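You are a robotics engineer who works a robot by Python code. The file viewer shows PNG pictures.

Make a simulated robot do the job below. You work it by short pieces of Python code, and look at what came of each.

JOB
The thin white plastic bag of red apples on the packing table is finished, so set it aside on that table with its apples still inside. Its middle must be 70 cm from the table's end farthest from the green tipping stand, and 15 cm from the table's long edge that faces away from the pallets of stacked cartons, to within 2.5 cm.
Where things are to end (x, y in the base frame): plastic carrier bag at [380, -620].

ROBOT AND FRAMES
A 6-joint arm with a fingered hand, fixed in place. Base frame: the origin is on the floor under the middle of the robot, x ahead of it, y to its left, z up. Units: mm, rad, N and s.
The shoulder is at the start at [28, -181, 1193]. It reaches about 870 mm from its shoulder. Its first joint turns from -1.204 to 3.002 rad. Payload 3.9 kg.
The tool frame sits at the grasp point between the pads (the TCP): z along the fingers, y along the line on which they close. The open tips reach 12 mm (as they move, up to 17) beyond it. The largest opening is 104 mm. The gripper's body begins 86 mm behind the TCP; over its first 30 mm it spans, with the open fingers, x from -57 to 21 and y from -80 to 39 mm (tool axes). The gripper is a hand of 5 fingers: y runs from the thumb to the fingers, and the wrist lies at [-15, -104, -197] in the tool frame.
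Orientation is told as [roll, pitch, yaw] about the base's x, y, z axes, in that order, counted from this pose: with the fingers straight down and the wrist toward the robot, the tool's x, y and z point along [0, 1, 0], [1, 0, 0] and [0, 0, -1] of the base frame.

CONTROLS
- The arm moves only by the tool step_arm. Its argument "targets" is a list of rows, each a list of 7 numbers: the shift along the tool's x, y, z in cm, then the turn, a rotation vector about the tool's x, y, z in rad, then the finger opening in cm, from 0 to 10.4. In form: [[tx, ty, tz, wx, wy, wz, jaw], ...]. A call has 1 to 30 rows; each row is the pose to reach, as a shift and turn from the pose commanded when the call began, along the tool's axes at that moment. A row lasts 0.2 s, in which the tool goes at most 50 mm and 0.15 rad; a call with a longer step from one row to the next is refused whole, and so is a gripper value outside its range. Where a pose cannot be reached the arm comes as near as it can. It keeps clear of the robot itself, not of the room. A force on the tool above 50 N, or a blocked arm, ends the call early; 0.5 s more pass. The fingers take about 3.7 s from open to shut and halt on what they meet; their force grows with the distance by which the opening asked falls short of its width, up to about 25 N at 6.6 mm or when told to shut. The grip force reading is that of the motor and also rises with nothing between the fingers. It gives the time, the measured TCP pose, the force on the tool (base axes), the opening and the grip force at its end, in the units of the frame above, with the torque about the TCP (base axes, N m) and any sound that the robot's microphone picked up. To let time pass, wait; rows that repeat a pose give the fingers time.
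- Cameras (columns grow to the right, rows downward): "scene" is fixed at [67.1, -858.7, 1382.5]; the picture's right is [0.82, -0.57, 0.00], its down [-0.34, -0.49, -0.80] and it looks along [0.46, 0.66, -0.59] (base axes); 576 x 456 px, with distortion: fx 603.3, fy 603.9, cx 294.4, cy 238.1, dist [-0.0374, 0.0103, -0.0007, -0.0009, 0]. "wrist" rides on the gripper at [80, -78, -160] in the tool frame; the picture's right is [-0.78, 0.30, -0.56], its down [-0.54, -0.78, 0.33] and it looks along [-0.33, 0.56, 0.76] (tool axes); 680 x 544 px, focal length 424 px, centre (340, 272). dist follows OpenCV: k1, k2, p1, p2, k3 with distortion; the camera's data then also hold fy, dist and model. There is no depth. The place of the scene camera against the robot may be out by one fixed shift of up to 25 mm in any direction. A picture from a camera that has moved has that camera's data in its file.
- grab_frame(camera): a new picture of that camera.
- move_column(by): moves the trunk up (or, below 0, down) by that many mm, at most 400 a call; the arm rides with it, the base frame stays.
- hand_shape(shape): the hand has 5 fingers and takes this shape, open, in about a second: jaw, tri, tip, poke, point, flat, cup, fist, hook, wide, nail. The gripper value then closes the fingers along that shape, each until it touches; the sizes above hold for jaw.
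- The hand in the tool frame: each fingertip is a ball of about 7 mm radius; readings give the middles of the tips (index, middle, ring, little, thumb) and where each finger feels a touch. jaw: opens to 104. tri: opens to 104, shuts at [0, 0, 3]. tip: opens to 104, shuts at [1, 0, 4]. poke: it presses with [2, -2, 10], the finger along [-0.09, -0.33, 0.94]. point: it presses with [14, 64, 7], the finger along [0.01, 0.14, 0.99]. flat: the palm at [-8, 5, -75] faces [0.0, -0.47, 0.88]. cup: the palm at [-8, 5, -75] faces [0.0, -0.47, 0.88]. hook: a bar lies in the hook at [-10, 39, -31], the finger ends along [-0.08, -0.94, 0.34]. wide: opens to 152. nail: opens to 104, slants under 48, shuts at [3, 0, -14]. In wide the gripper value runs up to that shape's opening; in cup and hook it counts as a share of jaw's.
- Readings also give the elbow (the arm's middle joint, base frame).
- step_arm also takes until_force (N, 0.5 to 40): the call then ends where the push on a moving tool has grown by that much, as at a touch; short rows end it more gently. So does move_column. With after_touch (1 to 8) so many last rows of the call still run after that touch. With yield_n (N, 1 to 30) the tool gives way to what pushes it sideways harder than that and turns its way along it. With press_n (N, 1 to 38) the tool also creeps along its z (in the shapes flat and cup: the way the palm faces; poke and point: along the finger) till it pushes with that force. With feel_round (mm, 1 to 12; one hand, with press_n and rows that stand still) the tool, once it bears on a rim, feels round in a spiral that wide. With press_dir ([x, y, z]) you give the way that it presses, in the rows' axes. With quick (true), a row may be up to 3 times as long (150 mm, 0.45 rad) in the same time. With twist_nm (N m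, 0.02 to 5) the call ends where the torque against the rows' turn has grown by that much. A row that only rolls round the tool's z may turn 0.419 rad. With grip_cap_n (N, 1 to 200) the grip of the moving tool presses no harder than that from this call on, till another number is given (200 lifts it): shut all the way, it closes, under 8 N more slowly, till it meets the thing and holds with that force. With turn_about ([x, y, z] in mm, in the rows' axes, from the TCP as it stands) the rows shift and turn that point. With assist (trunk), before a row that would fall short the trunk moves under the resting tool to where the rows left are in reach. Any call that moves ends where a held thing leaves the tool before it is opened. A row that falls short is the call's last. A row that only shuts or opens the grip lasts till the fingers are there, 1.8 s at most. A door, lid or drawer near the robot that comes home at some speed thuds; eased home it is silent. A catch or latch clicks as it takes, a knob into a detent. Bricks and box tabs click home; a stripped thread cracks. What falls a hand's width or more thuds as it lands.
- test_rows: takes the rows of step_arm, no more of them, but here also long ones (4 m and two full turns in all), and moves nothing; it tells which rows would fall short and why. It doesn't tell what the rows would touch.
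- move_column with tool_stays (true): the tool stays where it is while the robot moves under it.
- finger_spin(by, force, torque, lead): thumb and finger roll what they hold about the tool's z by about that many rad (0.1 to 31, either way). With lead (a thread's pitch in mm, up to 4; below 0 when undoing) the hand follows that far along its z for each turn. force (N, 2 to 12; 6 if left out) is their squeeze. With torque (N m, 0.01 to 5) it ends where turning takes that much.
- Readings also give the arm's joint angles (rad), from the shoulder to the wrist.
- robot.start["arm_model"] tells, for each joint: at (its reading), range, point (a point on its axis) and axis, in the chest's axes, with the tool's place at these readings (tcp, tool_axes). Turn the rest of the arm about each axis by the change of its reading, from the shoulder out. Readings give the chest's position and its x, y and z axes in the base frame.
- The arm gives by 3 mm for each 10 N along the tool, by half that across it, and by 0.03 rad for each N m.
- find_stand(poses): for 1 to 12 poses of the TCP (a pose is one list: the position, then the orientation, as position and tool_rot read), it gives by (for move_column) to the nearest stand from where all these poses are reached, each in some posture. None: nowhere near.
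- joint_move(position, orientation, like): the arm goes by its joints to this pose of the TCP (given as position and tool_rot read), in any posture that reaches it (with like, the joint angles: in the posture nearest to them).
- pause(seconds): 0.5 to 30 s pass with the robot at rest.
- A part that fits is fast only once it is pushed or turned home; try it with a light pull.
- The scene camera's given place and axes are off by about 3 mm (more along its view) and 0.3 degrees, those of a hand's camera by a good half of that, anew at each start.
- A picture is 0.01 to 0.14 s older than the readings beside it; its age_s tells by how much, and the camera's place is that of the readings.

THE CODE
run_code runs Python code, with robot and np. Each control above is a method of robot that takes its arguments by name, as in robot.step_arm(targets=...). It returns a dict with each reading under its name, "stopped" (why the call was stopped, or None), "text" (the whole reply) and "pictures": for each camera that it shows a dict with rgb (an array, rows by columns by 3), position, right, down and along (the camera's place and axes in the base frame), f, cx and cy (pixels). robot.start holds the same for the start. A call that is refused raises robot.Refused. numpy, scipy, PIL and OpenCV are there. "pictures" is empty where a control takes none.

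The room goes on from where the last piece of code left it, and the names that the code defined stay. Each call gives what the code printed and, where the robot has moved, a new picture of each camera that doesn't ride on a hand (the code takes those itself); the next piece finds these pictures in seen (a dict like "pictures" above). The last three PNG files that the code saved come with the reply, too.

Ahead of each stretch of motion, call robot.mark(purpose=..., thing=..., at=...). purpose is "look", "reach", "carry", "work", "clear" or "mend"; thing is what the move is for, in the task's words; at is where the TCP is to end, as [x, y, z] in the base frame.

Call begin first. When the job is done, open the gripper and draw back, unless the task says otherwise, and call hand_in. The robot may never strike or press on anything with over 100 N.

Request:
begin()

```text
The code runs in /workdir/runs/start0.
time: 0.0
position: [442.3, -252.8, 1068.7]
tool_rot: [0.003, 0.002, -0.001]
ft_force: [-0.4, 0.1, -0.2]
wrist_torque: [0.04, -0.01, -0.02]
gripper_width: 103.8
finger_force: 0.1
shape: jaw
fingertips: [[7.0, 57.9, 2.5], [-10.9, 58.5, 4.9], [-28.4, 58.7, 0.1], [-43.1, 57.3, -18.8], [-0.8, -59.0, 2.2]]
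joint angles: [-0.122, 2.389, 0.0, 2.445, 1.065, -0.553, 1.539]
elbow: [102.3, -408.2, 1422.4]
trunk travel left (down, up): [-299.0, 158.0]
chest position: [-11.2, -4.2, 1195.1]
chest axes: [[0.9977, 0.0002, -0.068], [0.0, 1.0, 0.0031], [0.068, -0.0031, 0.9977]]
at 0 s; pictures: scene
```

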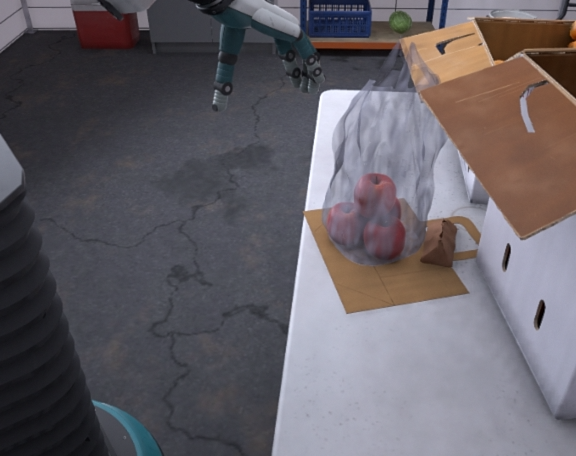

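```python
from PIL import Image
import cv2
print(robot.start.keys())
print(robot.start['arm_model'])
def save(p,name,scale=2,crop=None):
    im=Image.fromarray(p['rgb'] if isinstance(p,dict) else p)
    if crop: im=im.crop(crop)
    im=im.resize((int(im.width*scale),int(im.height*scale)),Image.LANCZOS); im.save(name)
s0=robot.grab_frame(camera='scene')['pictures']['scene']
w0=robot.grab_frame(camera='wrist')['pictures']['wrist']
for p in (s0,w0): print({k:v for k,v in p.items() if k!='rgb'})
save(s0,'s0.png');save(w0,'w0.png');save(s0,'s0c.png',4,(280,10,530,330))
```

```text
dict_keys(['stopped', 'text', 'time', 'position', 'tool_rot', 'ft_force', 'wrist_torque', 'gripper_width', 'finger_force', 'shape', 'fingertips', 'joint angles', 'elbow', 'trunk travel left (down, up)', 'chest position', 'chest axes', 'pictures', 'arm_model'])
{'at': [-0.1227, 2.38901, 0.0, 2.44433, 1.065, -0.55275, 1.53921], 'range': [[-1.15192, 2.96706], [-0.40143, 2.56563], [0.0, 0.0], [0.03491, 2.51327], [-2.86234, 2.86234], [-2.00713, 2.00713], [-3.00197, 3.00197]], 'point': [[39.0, -107.9, 1.4], [39.0, -177.6, 1.6], [47.8, -245.3, 73.7], [98.0, -403.1, 238.4], [177.7, -365.6, 188.0], [341.7, -259.8, 97.4], [377.6, -260.0, 55.9]], 'axis': [[-0.0002, -1.0, 0.0031], [-0.9926, 0.0006, 0.1217], [0.0, 0.0, 0.0], [0.0833, 0.732, 0.6762], [0.5693, 0.5219, -0.6352], [0.7558, -0.0283, 0.6542], [0.6544, -0.0034, -0.7562]], 'slides': [False, False, False, False, False, False, False], 'tcp': [459.2, -245.6, -92.4], 'tool_axes': [[-0.0002, 1.0, -0.0047], [0.9977, 0.0005, 0.0675], [0.0675, -0.0047, -0.9977]]}
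{'position': array([  67.1, -858.7, 1382.5]), 'right': array([ 0.82  , -0.5724,  0.    ]), 'down': array([-0.3404, -0.4877, -0.8039]), 'along': array([ 0.4601,  0.6592, -0.5948]), 'f': 603.3, 'cx': 294.4, 'cy': 238.1, 'fy': 603.9, 'dist': array([-0.0374,  0.0103, -0.0007, -0.0009,  0.    ]), 'model': 'radial', 'age_s': 0.092}
{'position': array([ 364.2, -172.3, 1227.7]), 'right': array([ 0.2977, -0.7765,  0.5554]), 'down': array([-0.777 , -0.535 , -0.3316]), 'along': array([ 0.5546, -0.3329, -0.7626]), 'f': 424.2, 'cx': 340.0, 'cy': 272.0, 'age_s': 0.11}
at 0 s; pictures: s0.png, w0.png, s0c.png
```

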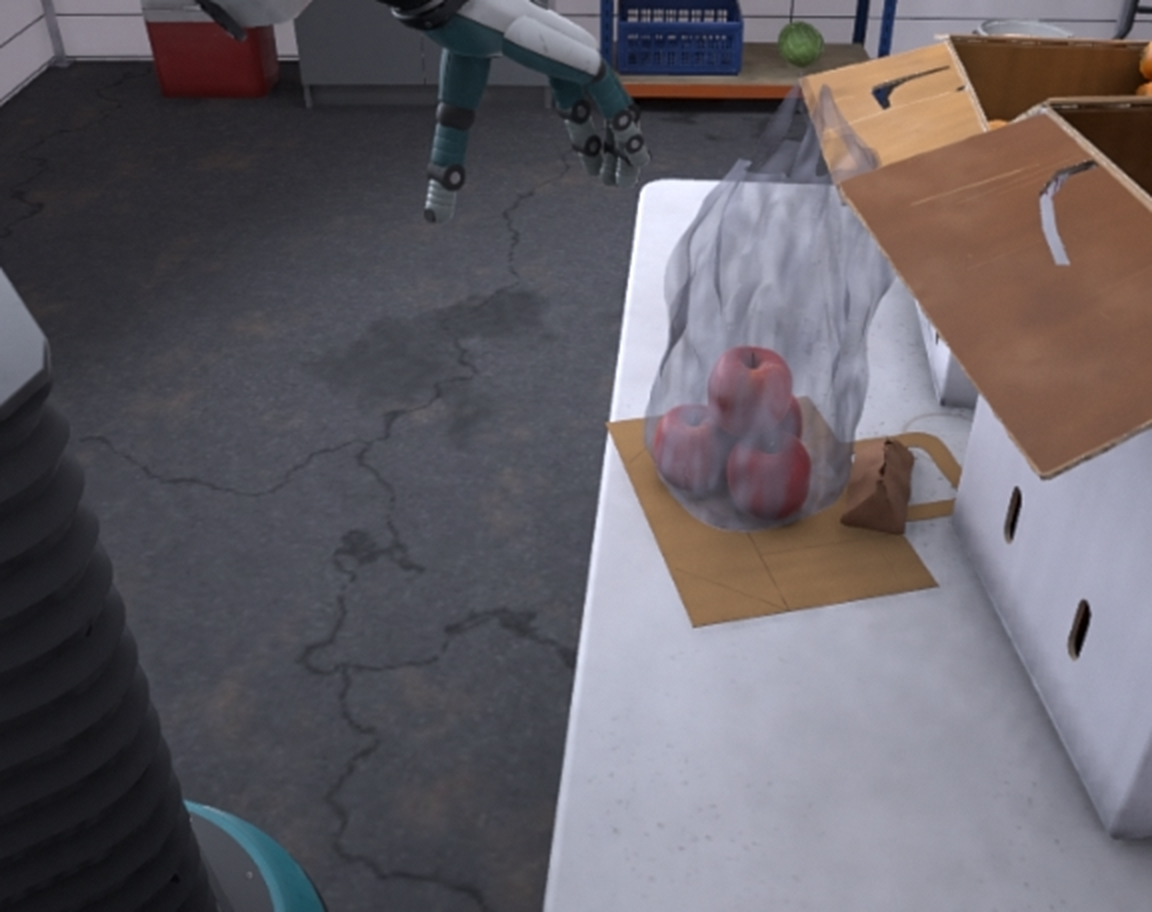

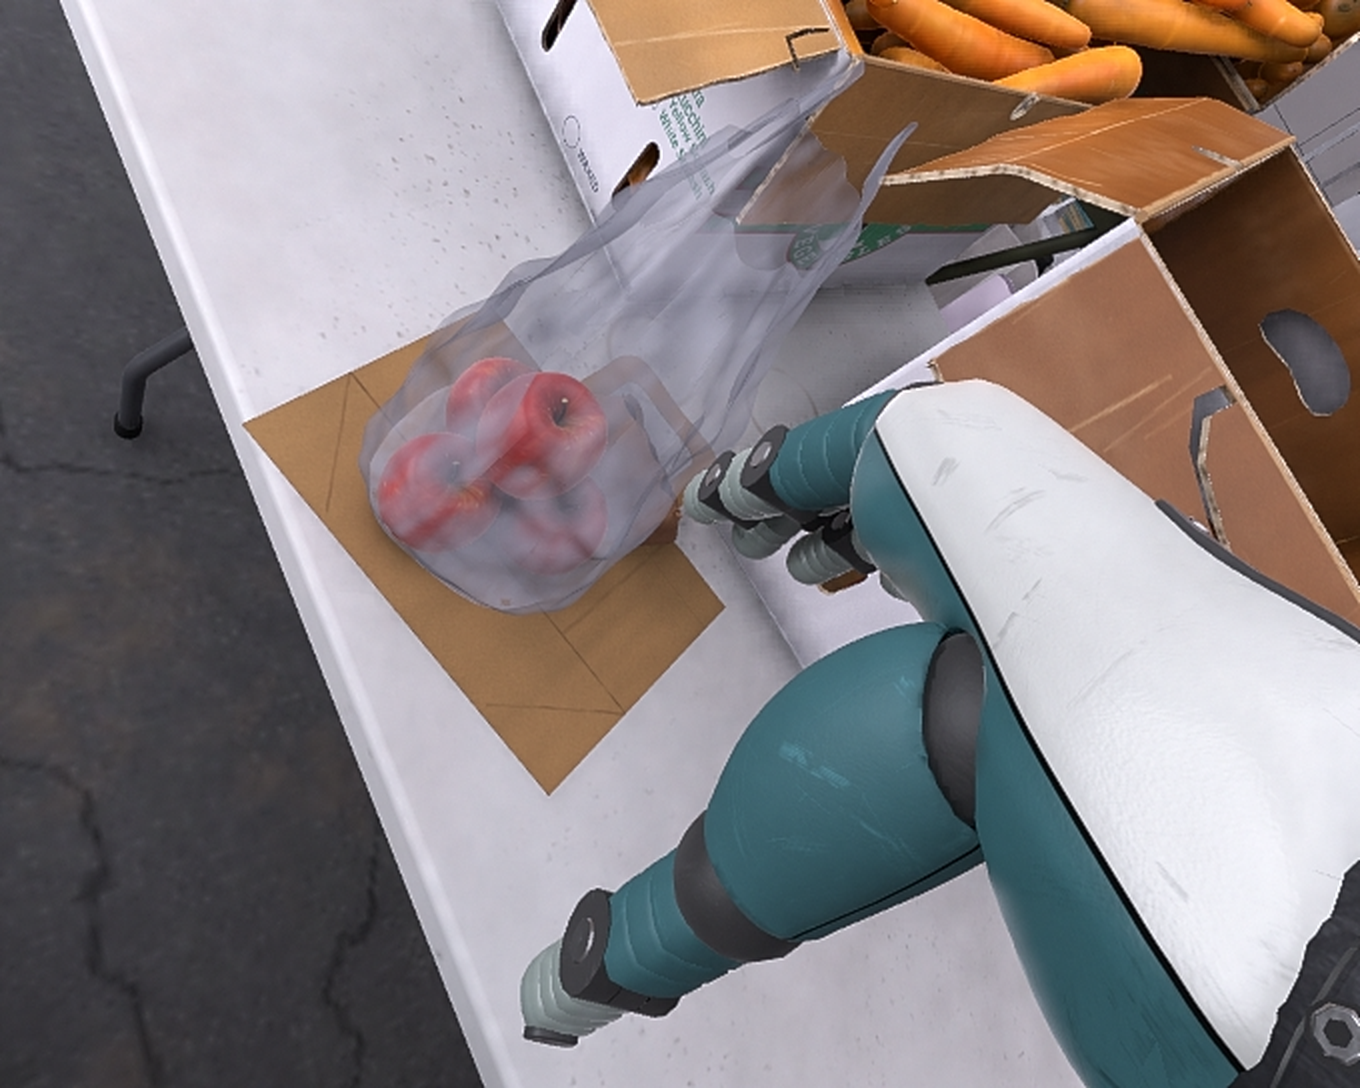

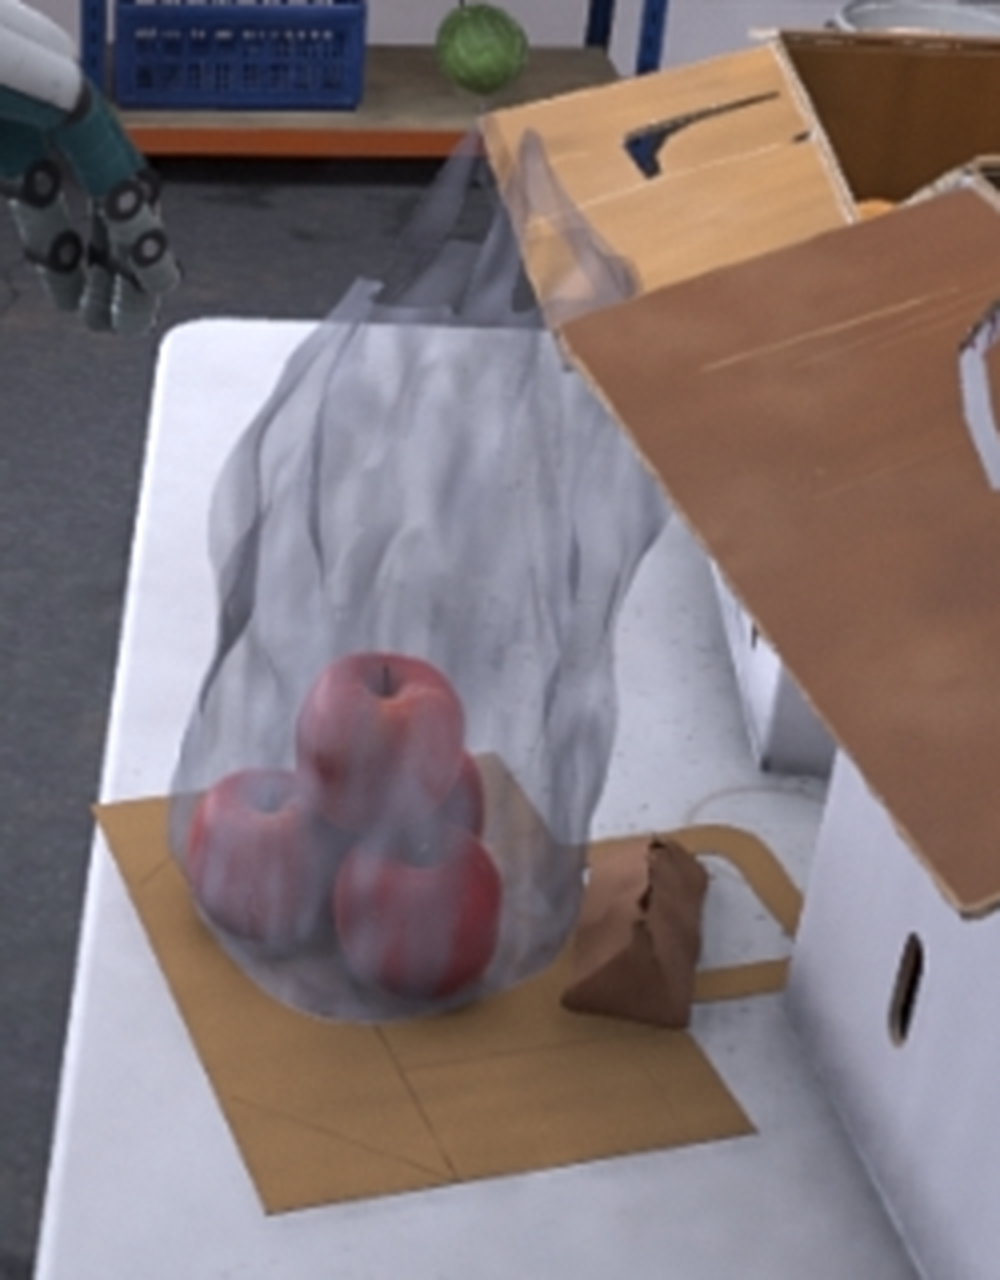

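```python
def ray(p,uv):
    K=np.array([[p['f'],0,p['cx']],[0,p.get('fy',p['f']),p['cy']],[0,0,1.]])
    d=np.array(p.get('dist',np.zeros(5)),float)
    x,y=cv2.undistortPoints(np.array([[uv]],float),K,d)[0,0]
    v=x*np.array(p['right'])+y*np.array(p['down'])+np.array(p['along'])
    return np.array(p['position'],float),v/np.linalg.norm(v)
def proj(p,X):
    K=np.array([[p['f'],0,p['cx']],[0,p.get('fy',p['f']),p['cy']],[0,0,1.]])
    d=np.array(p.get('dist',np.zeros(5)),float)
    R=np.array([p['right'],p['down'],p['along']])
    X=(np.atleast_2d(np.array(X,float))-p['position'])@R.T
    return cv2.projectPoints(X,np.zeros(3),np.zeros(3),K,d)[0][:,0]
def tri(*obs):
    A=np.zeros((3,3));b=np.zeros(3);rs=[]
    for p,uv in obs:
        o,v=ray(p,uv);M=np.eye(3)-np.outer(v,v);A+=M;b+=M@o;rs.append((o,M))
    X=np.linalg.solve(A,b)
    return X.round(1),[ (M@(X-o)).round(1) for o,M in rs]
def onz(p,uv,z):
    o,v=ray(p,uv);return (o+v*(z-o[2])/v[2]).round(1)
h=lambda u,v:(u/2-.25,v/2-.25)
for n,a,b in [('A',(607,424),(244,425)),('B',(694,627),(549,795)),('C',(938,586),(725,606)),('stem',(753,362),(560,412)),('flapcorner',(839,184),(932,364)),('flap2',(801,80),(638,104)),('flaphinge',(1045,108),(1139,220)),('h1',(825,85),(915,124)),('h2',(800,82),(850,55))]:
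    print(n,tri((s0,h(*a)),(w0,h(*b))))
from scipy.spatial.transform import Rotation as Rot
R0=np.array([[0,1,0],[1,0,0],[0,0,-1.]]).T
def Rtool(rpy): return Rot.from_euler('xyz',rpy).as_matrix()@R0
st=robot.start
tips=np.array(st['position'])+np.array(st['fingertips'])@Rtool(st['tool_rot']).T
print(tips,proj(s0,tips)*2,proj(w0,tips)*2)
save(s0,'a.png',8,(190,0,350,130));save(w0,'b.png',5,(280,0,500,240));save(s0,'c.png',8,(340,20,470,160))
```

```text
A (array([ 608.8, -106.1,  755.2]), [array([-2.9,  1. , -1.3]), array([ 2.9, -1. ,  1.3])])
B (array([ 507.7, -360.2,  751.2]), [array([-2.7,  0.9, -1.2]), array([ 2.7, -0.9,  1.2])])
C (array([ 693.2, -434.6,  750. ]), [array([-3.1,  0.8, -2.6]), array([ 3.1, -0.8,  2.6])])
stem (array([ 660. , -237.4,  867. ]), [array([-3.8,  1. , -3.2]), array([ 3.8, -1. ,  3.2])])
flapcorner (array([ 641.4, -325. , 1054. ]), [array([-3.2,  0.3, -5.2]), array([ 3.2, -0.3,  5.2])])
flap2 (array([ 713. , -184. , 1044.4]), [array([-20.7,   6.1, -31.8]), array([20.7, -6.1, 31.8])])
flaphinge (array([ 764.7, -387.8, 1100.6]), [array([-1.8, -0.3, -5. ]), array([1.8, 0.3, 5. ])])
h1 (array([ 685.5, -260.3, 1094.6]), [array([-2.5, -0.1, -5.6]), array([2.5, 0.1, 5.6])])
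h2 (array([ 694.2, -227.7, 1088.7]), [array([-1.4, -0.1, -3.3]), array([1.4, 0.1, 3.3])])
[[ 500.20190475 -245.85042993 1066.10521625]
 [ 500.77910316 -263.74373554 1063.65033204]
 [ 500.97108328 -281.2582575  1068.39740103]
 [ 499.59404174 -296.0135216  1087.25597833]
 [ 383.29494933 -253.53439174 1066.61561423]] [[595.35332067 183.73907173]
 [611.96270718 196.14515827]
 [628.38356548 198.26405529]
 [641.32605    178.18561147]
 [445.41900048 231.05710241]] [[709.8457042  495.5652566 ]
 [755.38811857 533.72682769]
 [813.81425115 561.60022702]
 [901.68501562 572.70128978]
 [570.54688415 977.72272745]]
at 0 s; pictures: a.png, b.png, c.png
```

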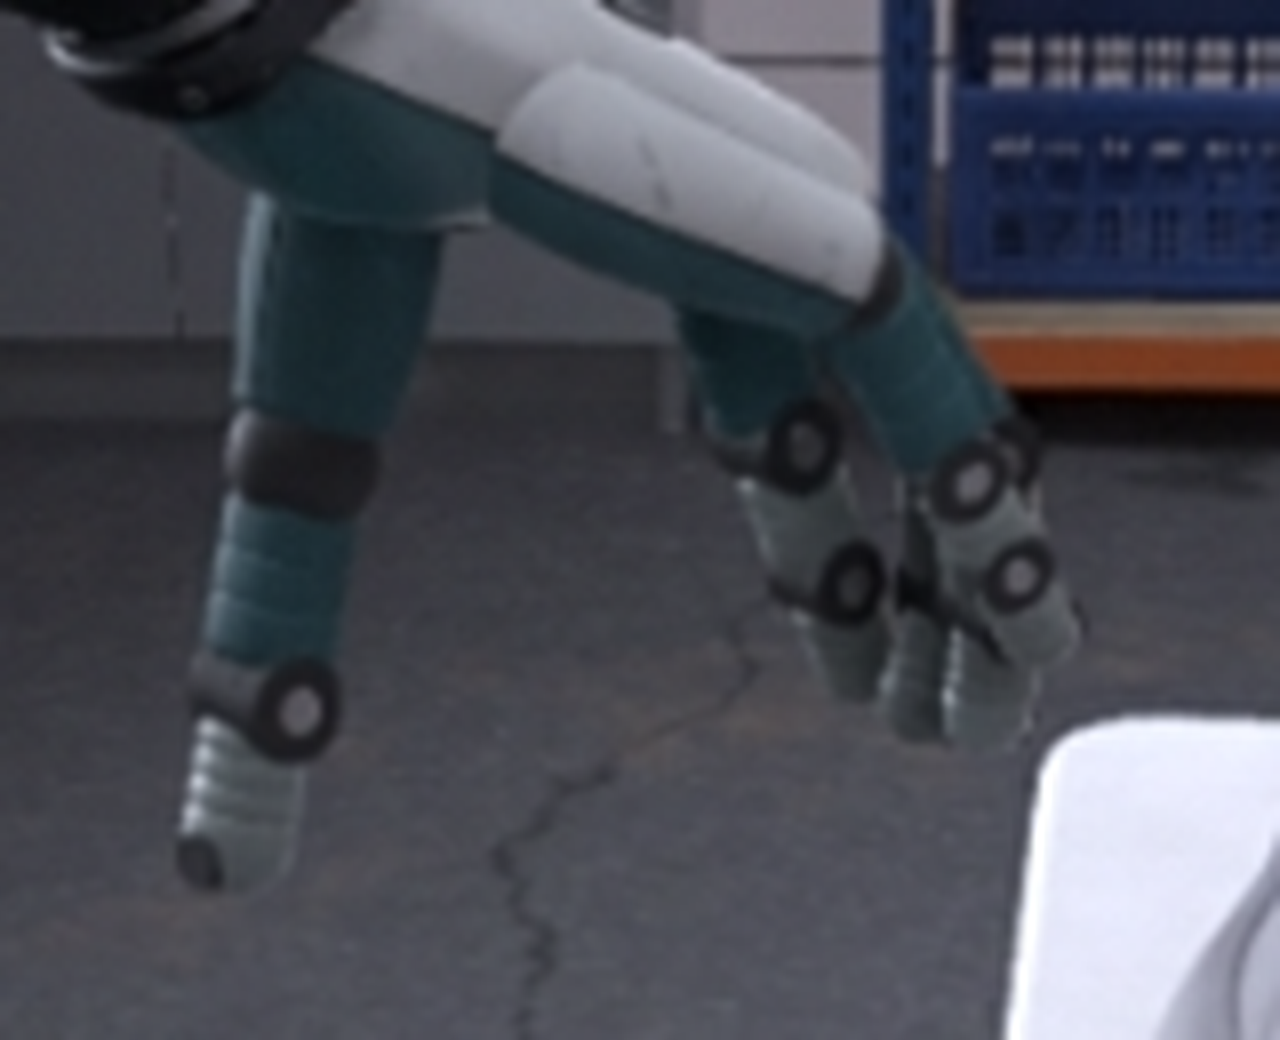

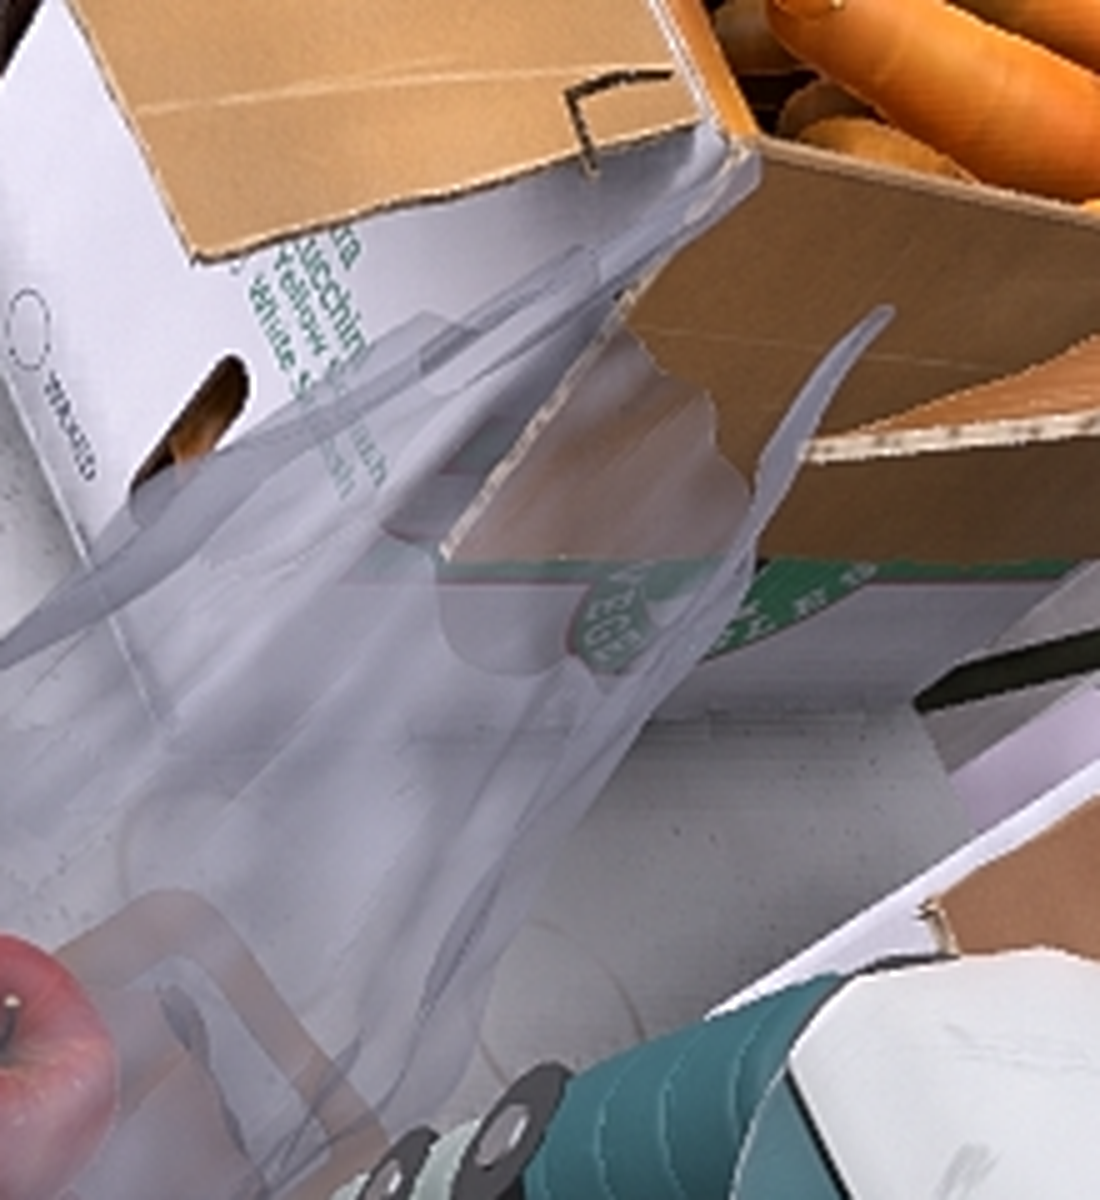

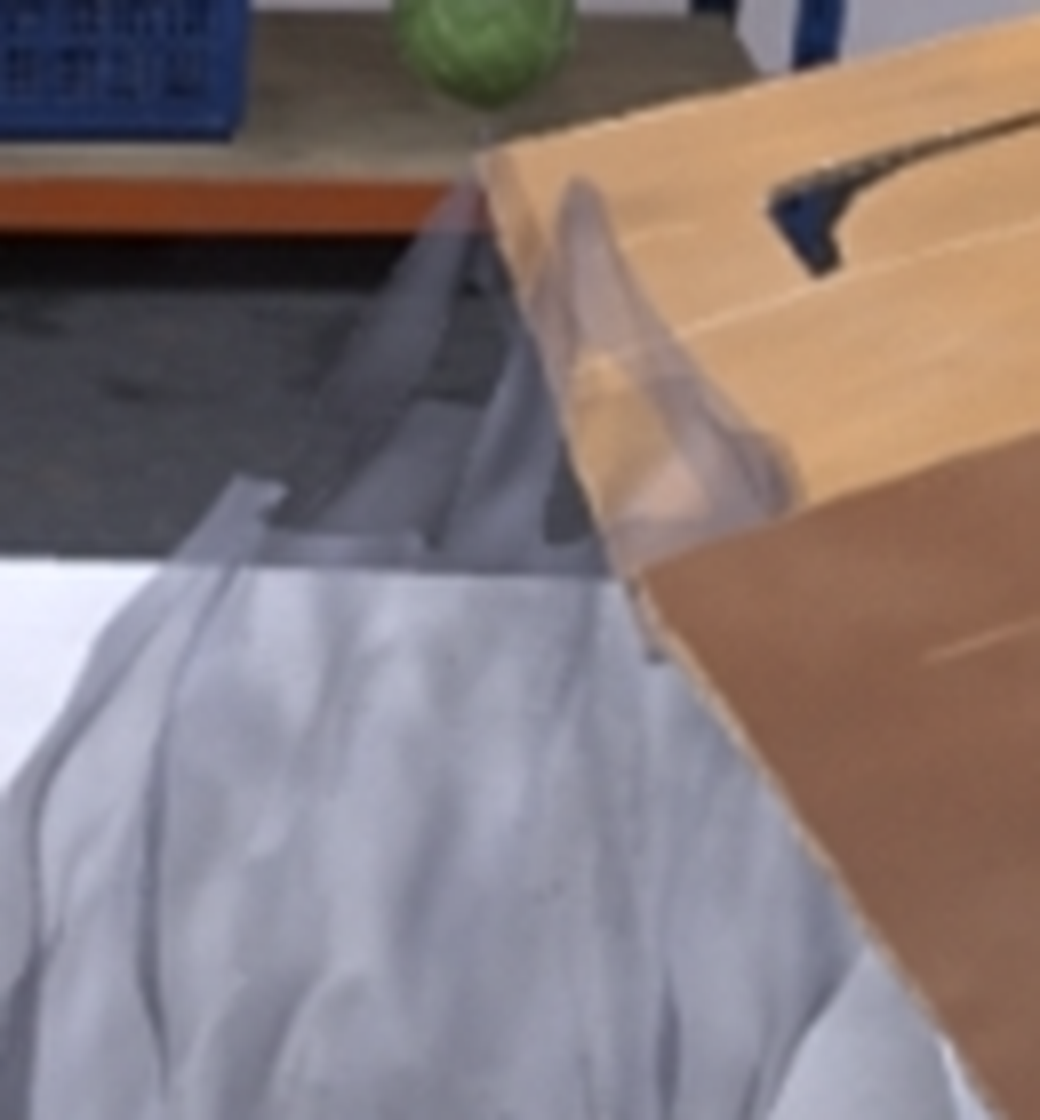

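```python
from scipy.optimize import least_squares
pairs=[((607,424),(244,425)),((694,627),(549,795)),((938,586),(725,606)),((753,362),(560,412)),((839,184),(932,364)),((1045,108),(1139,220))]
tobs=np.array([[296.8,82.1],[305.2,87.1],[313.3,87.7],[319.6,77.7],[219.6,104.6]])
def sh(p,d): q=dict(p);q['position']=np.array(p['position'])+d;return q
def res(d):
    s=sh(s0,d);r=list(((proj(s,tips)-tobs)).ravel()*0.7)
    for a,b in pairs:
        o1,v1=ray(s,h(*a));o2,v2=ray(w0,h(*b));n=np.cross(v1,v2);n/=np.linalg.norm(n);r.append(n@(o1-o2)/2)
    return r+list(d/15)
sol=least_squares(res,np.zeros(3));D=sol.x;print(D,np.round(sol.fun,1))
S=sh(s0,D)
c8=lambda u,v:(340+u/8-.44,20+v/8-.44)
b5=lambda u,v:(280+u/5-.4,v/5-.4)
for a,b in pairs: print(tri((S,h(*a)),(w0,h(*b))))
print('h1',tri((S,c8(580,178)),(w0,b5(888,308))))
print('h2',tri((S,c8(487,130)),(w0,b5(712,120))),tri((S,c8(505,152)),(w0,b5(757,155))))
print('tab',tri((S,c8(240,477)),(w0,b5(425,312))),tri((S,c8(288,487)),(w0,b5(478,332))))
print('apples',tri((S,h(750,388)),(w0,h(543,435))),tri((S,h(695,450)),(w0,h(437,492))),tri((S,h(768,475)),(w0,h(552,520))))
for uv in [(545,912),(590,560),(638,200),(660,180),(830,183),(955,520),(1112,836),(1045,478),(943,404),(842,521),(903,533)]: print(uv,onz(S,h(*uv),745))
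for uv in [(75,0),(250,425),(520,1050)]: print('w',uv,onz(w0,h(*uv),745))
print(proj(S,[[380,-620,745],[380,-620,1090]]))
```

```text
[ -2.76333069  -6.02730936 -12.00640085] [-0.  -0.6 -0.1  0.1 -0.   0.3  0.1  0.1  1.4 -0.4 -0.6 -0.5  0.  -0.8
 -0.4  0.9 -0.2 -0.4 -0.8]
(array([ 615.8, -102.7,  735.8]), [array([-0.6,  0.2, -0.3]), array([ 0.6, -0.2,  0.3])])
(array([ 509.4, -364.6,  737. ]), [array([-0.5,  0.2, -0.2]), array([ 0.5, -0.2,  0.2])])
(array([ 696.9, -439.3,  737.3]), [array([ 0., -0.,  0.]), array([-0.,  0., -0.])])
(array([ 665.9, -238.5,  853. ]), [array([-0.6,  0.2, -0.5]), array([ 0.6, -0.2,  0.5])])
(array([ 644.9, -328.2, 1045. ]), [array([-0.2,  0. , -0.4]), array([ 0.2, -0. ,  0.4])])
(array([ 767.9, -390.9, 1092.9]), [array([0.3, 0. , 0.9]), array([-0.3, -0. , -0.9])])
h1 (array([ 689.4, -261.8, 1086.7]), [array([-0.1, -0. , -0.2]), array([0.1, 0. , 0.2])])
h2 (array([ 700.8, -225.8, 1083. ]), [array([-0.3, -0. , -0.6]), array([0.3, 0. , 0.6])]) (array([ 698.5, -233.9, 1083.2]), [array([0.4, 0. , 0.9]), array([-0.4, -0. , -0.9])])
tab (array([ 668.5, -209. , 1031.8]), [array([ 6.9, -0.1, 11.7]), array([ -6.9,   0.1, -11.7])]) (array([ 673.1, -217.7, 1032.2]), [array([ 7. ,  0. , 12.1]), array([ -7. ,  -0. , -12.1])])
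apples (array([ 663.4, -240.4,  829.6]), [array([-0.6,  0.2, -0.5]), array([ 0.6, -0.2,  0.5])]) (array([ 631.7, -212.2,  762.8]), [array([-0.5,  0.2, -0.3]), array([ 0.5, -0.2,  0.3])]) (array([ 655.2, -281.7,  768.7]), [array([ 0.4, -0.1,  0.3]), array([-0.4,  0.1, -0.3])])
(545, 912) [ 280.7 -509.3  745. ]
(590, 560) [ 484.8 -263.3  745. ]
(638, 200) [935.3 275.4 745. ]
(660, 180) [997.3 310.2 745. ]
(830, 183) [1174.3  176.4  745. ]
(955, 520) [ 763.7 -396.1  745. ]
(1112, 836) [ 600.3 -669.2  745. ]
(1045, 478) [ 874.2 -401.6  745. ]
(943, 404) [ 891.  -269.1  745. ]
(842, 521) [ 685.2 -342.7  745. ]
(903, 533) [ 715.2 -383.   745. ]
w (75, 0) [793.1 115.8 745. ]
w (250, 425) [ 612.4 -106.3  745. ]
w (520, 1050) [ 380.2 -401.   745. ]
[[399.05070643 481.73791839]
 [445.29849372 236.39860702]]
at 0 s; pictures: none, as the robot has not moved
```

```python
def enh(p,crop,scale,name,clip=3):
    im=p['rgb'][crop[1]:crop[3],crop[0]:crop[2]]
    im=cv2.resize(im,None,fx=scale,fy=scale,interpolation=cv2.INTER_CUBIC)
    lab=cv2.cvtColor(im,cv2.COLOR_RGB2LAB);lab[...,0]=cv2.createCLAHE(clip,(4,4)).apply(lab[...,0])
    Image.fromarray(cv2.cvtColor(lab,cv2.COLOR_LAB2RGB)).save(name)
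enh(s0,(350,25,460,135),10,'a.png');enh(w0,(170,10,480,320),4,'b.png')
print('flap near corner',onz(S,h(1045,478),1045))
print('side flap',tri((S,h(1048,101)),(w0,h(1030,168))))
am=st['arm_model'];CH=np.array(st['chest position']);CA=np.array(st['chest axes']).T
def fk(q,CH=CH,CA=CA):
    R=np.eye(3);t=np.zeros(3);pts=[]
    for i in range(7):
        p=np.array(am['point'][i]);pts.append(CH+CA@(R@p+t))
        if i==2: continue
        Ri=Rot.from_rotvec(np.array(am['axis'][i])*(q[i]-am['at'][i])).as_matrix()
        t=R@(p-Ri@p)+t;R=R@Ri
    return CH+CA@(R@np.array(am['tcp'])+t),CA@R@np.array(am['tool_axes']).T,np.array(pts)
lo=np.array(am['range'])[:,0]-1e-6;hi=np.array(am['range'])[:,1]+1e-6
def ik(P,R,q0):
    def f(q):
        p,r,_=fk(q);return np.r_[p-P,200*Rot.from_matrix(r@R.T).as_rotvec()]
    s=least_squares(f,np.clip(q0,lo+1e-7,hi-1e-7),bounds=(lo,hi));return s.x,np.linalg.norm(s.fun)
def Rg(yaw,tilt,tx=0): return Rtool([0,0,yaw])@Rot.from_rotvec([0,tilt,0]).as_matrix()@Rot.from_rotvec([tx,0,0]).as_matrix()
np.set_printoptions(precision=2,suppress=True,linewidth=160)
q0=np.array(st['joint angles'])
for yaw,tl in [(1.26,0),(1.26,-.3),(1.26,-.6),(1.26,-.9),(-1.88,.5),(-1.88,.9),(-1.88,1.3),(-1.88,1.57)]:
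    q,e=ik([695,-245,1060],Rg(yaw,tl),q0);q2,e2=ik([410,-620,1060],Rg(yaw-.3,tl),q)
    print(yaw,tl,Rg(yaw,tl)[:,2],q,round(e,1),q2,round(e2,1))
```

```text
flap near corner [ 485.8 -623.7 1045. ]
side flap (array([ 818.6, -355.4, 1066.5]), [array([-3.6, -0.1, -9.4]), array([3.6, 0.1, 9.4])])
1.26 0 [ 0.  0. -1.] [-0.85  2.57  0.    1.23  0.68  0.94  1.02] 96.7 [-0.85  1.99  0.    0.51  0.01  1.62  1.2 ] 0.2
1.26 -0.3 [ 0.28 -0.09 -0.96] [-0.77  2.57  0.    1.4   0.78  0.73  0.71] 76.8 [-0.08  1.68  0.    0.91 -0.72  1.33  1.32] 1.3
1.26 -0.6 [ 0.54 -0.17 -0.83] [-0.72  2.57  0.    1.54  1.    0.59  0.3 ] 66.4 [ 0.24  1.51  0.    0.92 -1.02  1.33  1.25] 34.6
1.26 -0.9 [ 0.75 -0.24 -0.62] [-0.7   2.57  0.    1.67  1.41  0.59 -0.3 ] 69.9 [ 0.18  1.49 -0.    0.88 -0.86  1.23  0.97] 71.8
-1.88 0.5 [ 0.46 -0.15 -0.88] [-0.52  2.57  0.    1.9   1.15 -0.4   3.  ] 185.1 [-0.11  1.78  0.    1.92  0.98 -1.67  2.75] 0.5
-1.88 0.9 [ 0.75 -0.24 -0.62] [-0.52  2.57  0.    1.86  1.15 -0.37  3.  ] 192.0 [-0.    1.32  0.    2.    0.27 -1.83  2.77] 11.4
-1.88 1.3 [ 0.92 -0.29 -0.27] [ 0.8  -0.25  0.    1.16 -1.38 -1.19  2.52] 0.0 [-0.12  1.15  0.    1.96 -0.25 -1.68  3.  ] 14.5
-1.88 1.57 [ 0.95 -0.3  -0.  ] [ 0.72 -0.21  0.    1.1  -1.63 -1.06  2.92] 0.0 [-0.02  0.91  0.    1.84 -0.63 -1.55  3.  ] 26.5
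at 0 s; pictures: a.png, b.png
```

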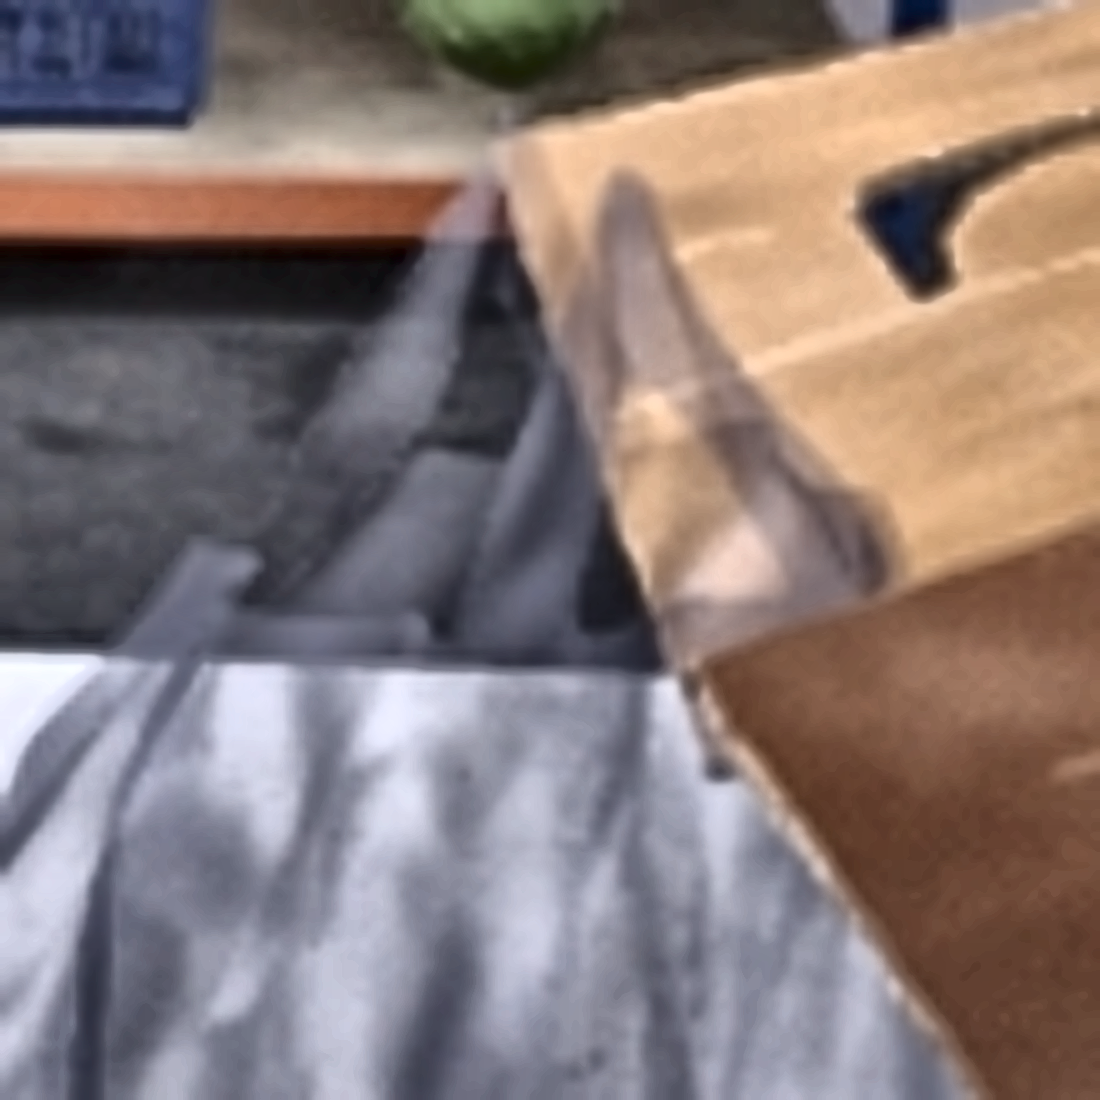

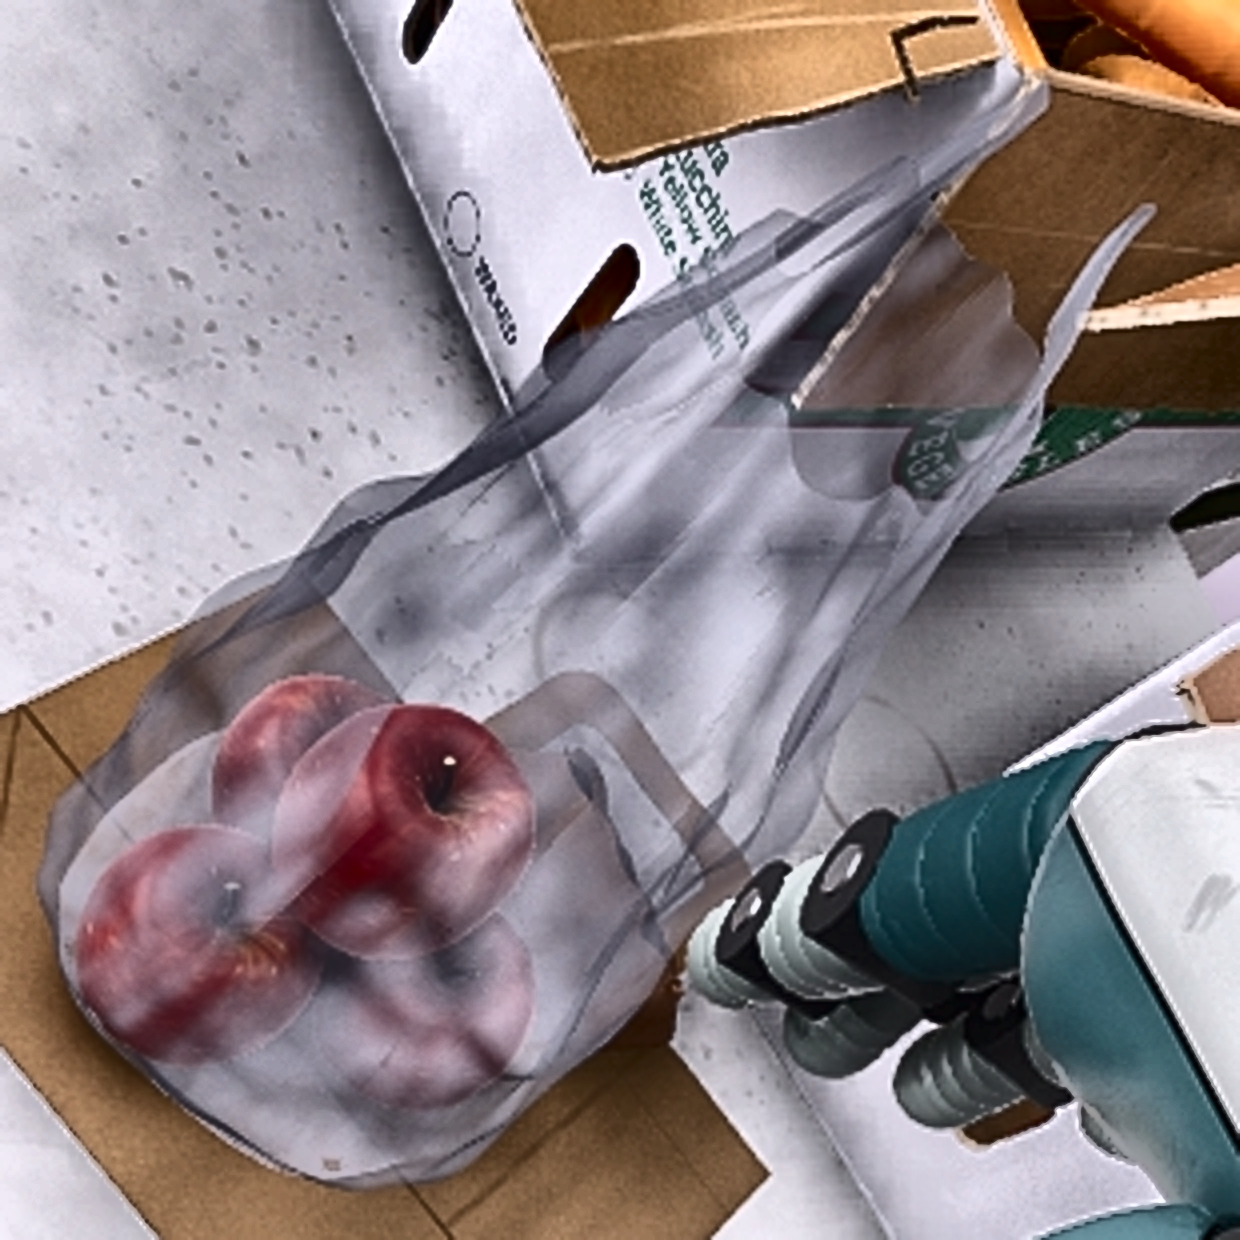

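```python
import time
rng=np.random.default_rng(0)
AX=np.array(am['axis']);PT=np.array(am['point']);AT=np.array(am['at']);TA=np.array(am['tool_axes']).T;TC=np.array(am['tcp'])
def fk(q):
    R=np.eye(3);t=np.zeros(3);pts=[]
    for i in range(7):
        p=PT[i];pts.append(CH+CA@(R@p+t))
        if i==2: continue
        Ri=cv2.Rodrigues(AX[i]*(q[i]-AT[i]))[0]
        t=R@(p-Ri@p)+t;R=R@Ri
    return CH+CA@(R@TC+t),CA@R@TA,np.array(pts)
def ik(P,R,q0):
    def f(q):
        p,r,_=fk(q);return np.r_[p-P,200*cv2.Rodrigues(r@R.T)[0].ravel()]
    s=least_squares(f,np.clip(q0,lo+1e-7,hi-1e-7),bounds=(lo,hi),max_nfev=40);return s.x,np.linalg.norm(s.fun)
def allik(P,R,n=14):
    out=[]
    for k in range(n):
        q,e=ik(P,R,rng.uniform(lo,hi))
        if e<2 and not any(np.abs(q-o).max()<.1 for o in out): out.append(q)
    return out
t0=time.time()
print('start',allik(st['position'],Rtool(st['tool_rot'])))
for yaw,tl in [(1.26,0.3),(1.26,0),(1.26,-.4),(1.26,-.8),(1.26,-1.2),(-1.88,.5),(-1.88,.9),(-1.88,1.3)]:
    print(yaw,tl)
    for q in allik([695,-245,1060],Rg(yaw,tl)): print('   pick',q,fk(q)[2][3])
    for q in allik([410,-620,1060],Rg(yaw-.4,tl)): print('   place',q,fk(q)[2][3])
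print(time.time()-t0)
```

```text
start []
1.26 0.3
1.26 0
1.26 -0.4
1.26 -0.8
1.26 -1.2
-1.88 0.5
-1.88 0.9
   pick [ 0.99 -0.25  0.    1.07 -1.11 -1.5   2.14] [ 301.82 -100.04 1024.24]
   place [ 0.15  1.59 -0.    1.83 -2.59  1.74 -0.43] [  57.16 -512.68 1201.25]
-1.88 1.3
   place [-0.33  1.43 -0.    2.01 -0.02 -1.75 -2.95] [  37.08 -509.41 1138.81]
10.451078176498413
at 0 s; pictures: none, as the robot has not moved
```

```python
JI=[0,1,3,4,5,6]
def fkj(q,CH_=None,CA_=None):
    C=CH if CH_ is None else CH_;A=CA if CA_ is None else CA_
    R=np.eye(3);t=np.zeros(3);pts=[];axs=[]
    for i in JI:
        p=PT[i];pts.append(C+A@(R@p+t));axs.append(A@R@AX[i])
        Ri=cv2.Rodrigues(AX[i]*(q[i]-AT[i]))[0]
        t=R@(p-Ri@p)+t;R=R@Ri
    P=C+A@(R@TC+t);axs=np.array(axs);pts=np.array(pts)
    return P,A@R@TA,np.vstack([np.cross(axs,P-pts).T,200*axs.T])
def ik(P,R,q0,n=60):
    q=np.array(q0,float)
    for k in range(n):
        p,r,J=fkj(q);e=np.r_[np.array(P)-p,200*Rot.from_matrix(R@r.T).as_rotvec()]
        if np.linalg.norm(e)<.2:break
        dq=np.linalg.solve(J.T@J+100*np.eye(6),J.T@e);dq*=min(1,.4/np.abs(dq).max())
        q[JI]+=dq;q=np.clip(q,lo,hi)
    return q,np.linalg.norm(e)
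t0=time.time()
print('start',allik(st['position'],Rtool(st['tool_rot']),40))
for yaw,tl in [(0,0),(.6,0),(1.0,0),(1.26,0),(1.26,-.4),(1.26,-.8),(1.26,-1.2),(-1.6,0),(-1.88,.2),(-1.88,.5),(-1.88,.9),(-1.88,1.3)]:
    print(yaw,tl)
    for q in allik([695,-245,1060],Rg(yaw,tl),40): print('   pick',q,fk(q)[2][3])
    for q in allik([410,-620,1060],Rg(yaw-.4,tl),40): print('   place',q,fk(q)[2][3])
print(time.time()-t0)
```

```text
start [array([ 0.77,  0.77,  0.  ,  2.09, -2.27,  1.99, -2.75]), array([-0.13,  2.37,  0.  ,  2.44,  1.07, -0.56,  1.52]), array([-0.16,  2.5 , -0.  ,  2.05, -1.31,  0.41, -2.38])]
0 0
   pick [ 1.21  0.03 -0.    1.13  0.03 -1.63 -0.01] [ 341.26 -193.08 1083.78]
0.6 0
   pick [ 1.35  0.33  0.    0.69 -2.56  1.55  2.36] [ 336.54 -289.7  1134.72]
   pick [ 1.33  0.14  0.    0.94  0.46 -1.67 -0.55] [ 348.66 -229.4  1121.36]
1.0 0
   pick [ 1.65  0.17  0.    0.3   0.59 -1.58 -1.07] [ 353.78 -237.7  1225.69]
   place [-0.36  1.82 -0.    0.82 -0.45  1.3   1.67] [  88.45 -502.82 1254.1 ]
   place [ 0.75  1.3  -0.    1.19  1.6  -1.71 -0.84] [ 105.75 -501.04 1144.36]
   place [ 0.92  1.24  0.    0.7  -1.76  1.77  1.85] [ 127.7  -495.01 1145.22]
   place [-0.29  1.99  0.    1.03  2.72 -1.2  -1.24] [ 103.83 -483.61 1309.85]
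1.26 0
   place [ 1.26  1.14 -0.    0.44 -2.12  1.96  1.49] [ 167.69 -482.27 1169.74]
   place [-0.71  1.95  0.    0.62 -0.11  1.51  1.32] [ 133.88 -489.77 1259.14]
1.26 -0.4
   pick [ 1.28  0.35 -0.    0.78 -2.38  1.58  1.62] [ 329.32 -295.76 1112.75]
   pick [ 1.25  0.18 -0.    1.1   0.65 -1.73 -1.25] [ 340.15 -241.41 1097.03]
1.26 -0.8
   pick [ 0.96  0.18  0.    1.54  0.59 -1.52 -1.36] [ 300.6  -240.76 1013.16]
   pick [ 0.98  0.4  -0.    1.25 -2.31  1.35  1.56] [ 288.   -310.56 1031.84]
1.26 -1.2
   pick [ 0.74  0.43 -0.    1.47 -2.25  0.96  1.37] [ 239.21 -319.67  977.36]
   pick [ 0.72  0.17 -0.    1.76  0.54 -1.17 -1.57] [ 250.83 -236.79  953.39]
-1.6 0
   place [-0.48  2.23 -0.    1.13 -1.43  1.41 -1.36] [ 158.94 -444.21 1349.55]
   place [-0.42  2.22  0.    1.58  1.63 -1.42  2.2 ] [ 147.63 -446.08 1355.38]
-1.88 0.2
   place [-0.4   2.21 -0.    1.64  1.6  -1.45  2.6 ] [ 143.79 -448.07 1354.91]
   place [-0.47  2.23  0.    1.19 -1.46  1.44 -0.96] [ 156.23 -444.2  1351.8 ]
-1.88 0.5
   pick [ 1.28 -0.2  -0.    0.71 -0.88 -1.75  1.99] [ 342.   -116.93 1106.96]
   pick [ 1.24 -0.05  0.    1.09  2.29  1.9  -1.48] [ 343.57 -164.32 1091.49]
   place [-0.22  1.92 -0.    1.89  1.13 -1.61  2.9 ] [  88.5  -492.43 1294.65]
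   place [-0.29  2.11 -0.    1.48 -1.81  1.4  -0.57] [ 115.08 -464.97 1343.85]
-1.88 0.9
   pick [ 0.99 -0.25  0.    1.07 -1.11 -1.5   2.14] [ 302.33 -100.   1025.1 ]
   pick [ 0.96 -0.12 -0.    1.46  2.15  1.64 -1.34] [ 302.61 -142.75 1010.81]
   place [ 0.13  1.16 -0.    1.97  0.12 -1.91  2.64] [  65.9  -485.2  1063.47]
   place [ 0.16  1.58  0.    1.83 -2.6   1.75 -0.44] [  57.43 -512.72 1197.84]
   place [-0.15  1.92  0.    1.78 -2.32  1.52 -0.15] [  80.73 -493.07 1297.02]
-1.88 1.3
   pick [ 0.8  -0.25  0.    1.16 -1.38 -1.19  2.52] [263.54 -98.7  974.55]
   pick [ 0.76 -0.17 -0.    1.59  1.97  1.29 -1.03] [ 259.08 -124.2   961.96]
   place [-0.35  1.96  0.    1.92 -2.65  1.61  0.38] [ 105.73 -488.34 1295.33]
   place [-0.33  1.44  0.    2.02 -0.01 -1.75 -2.95] [  37.85 -509.68 1140.61]
9.923045635223389
at 0 s; pictures: none, as the robot has not moved
```

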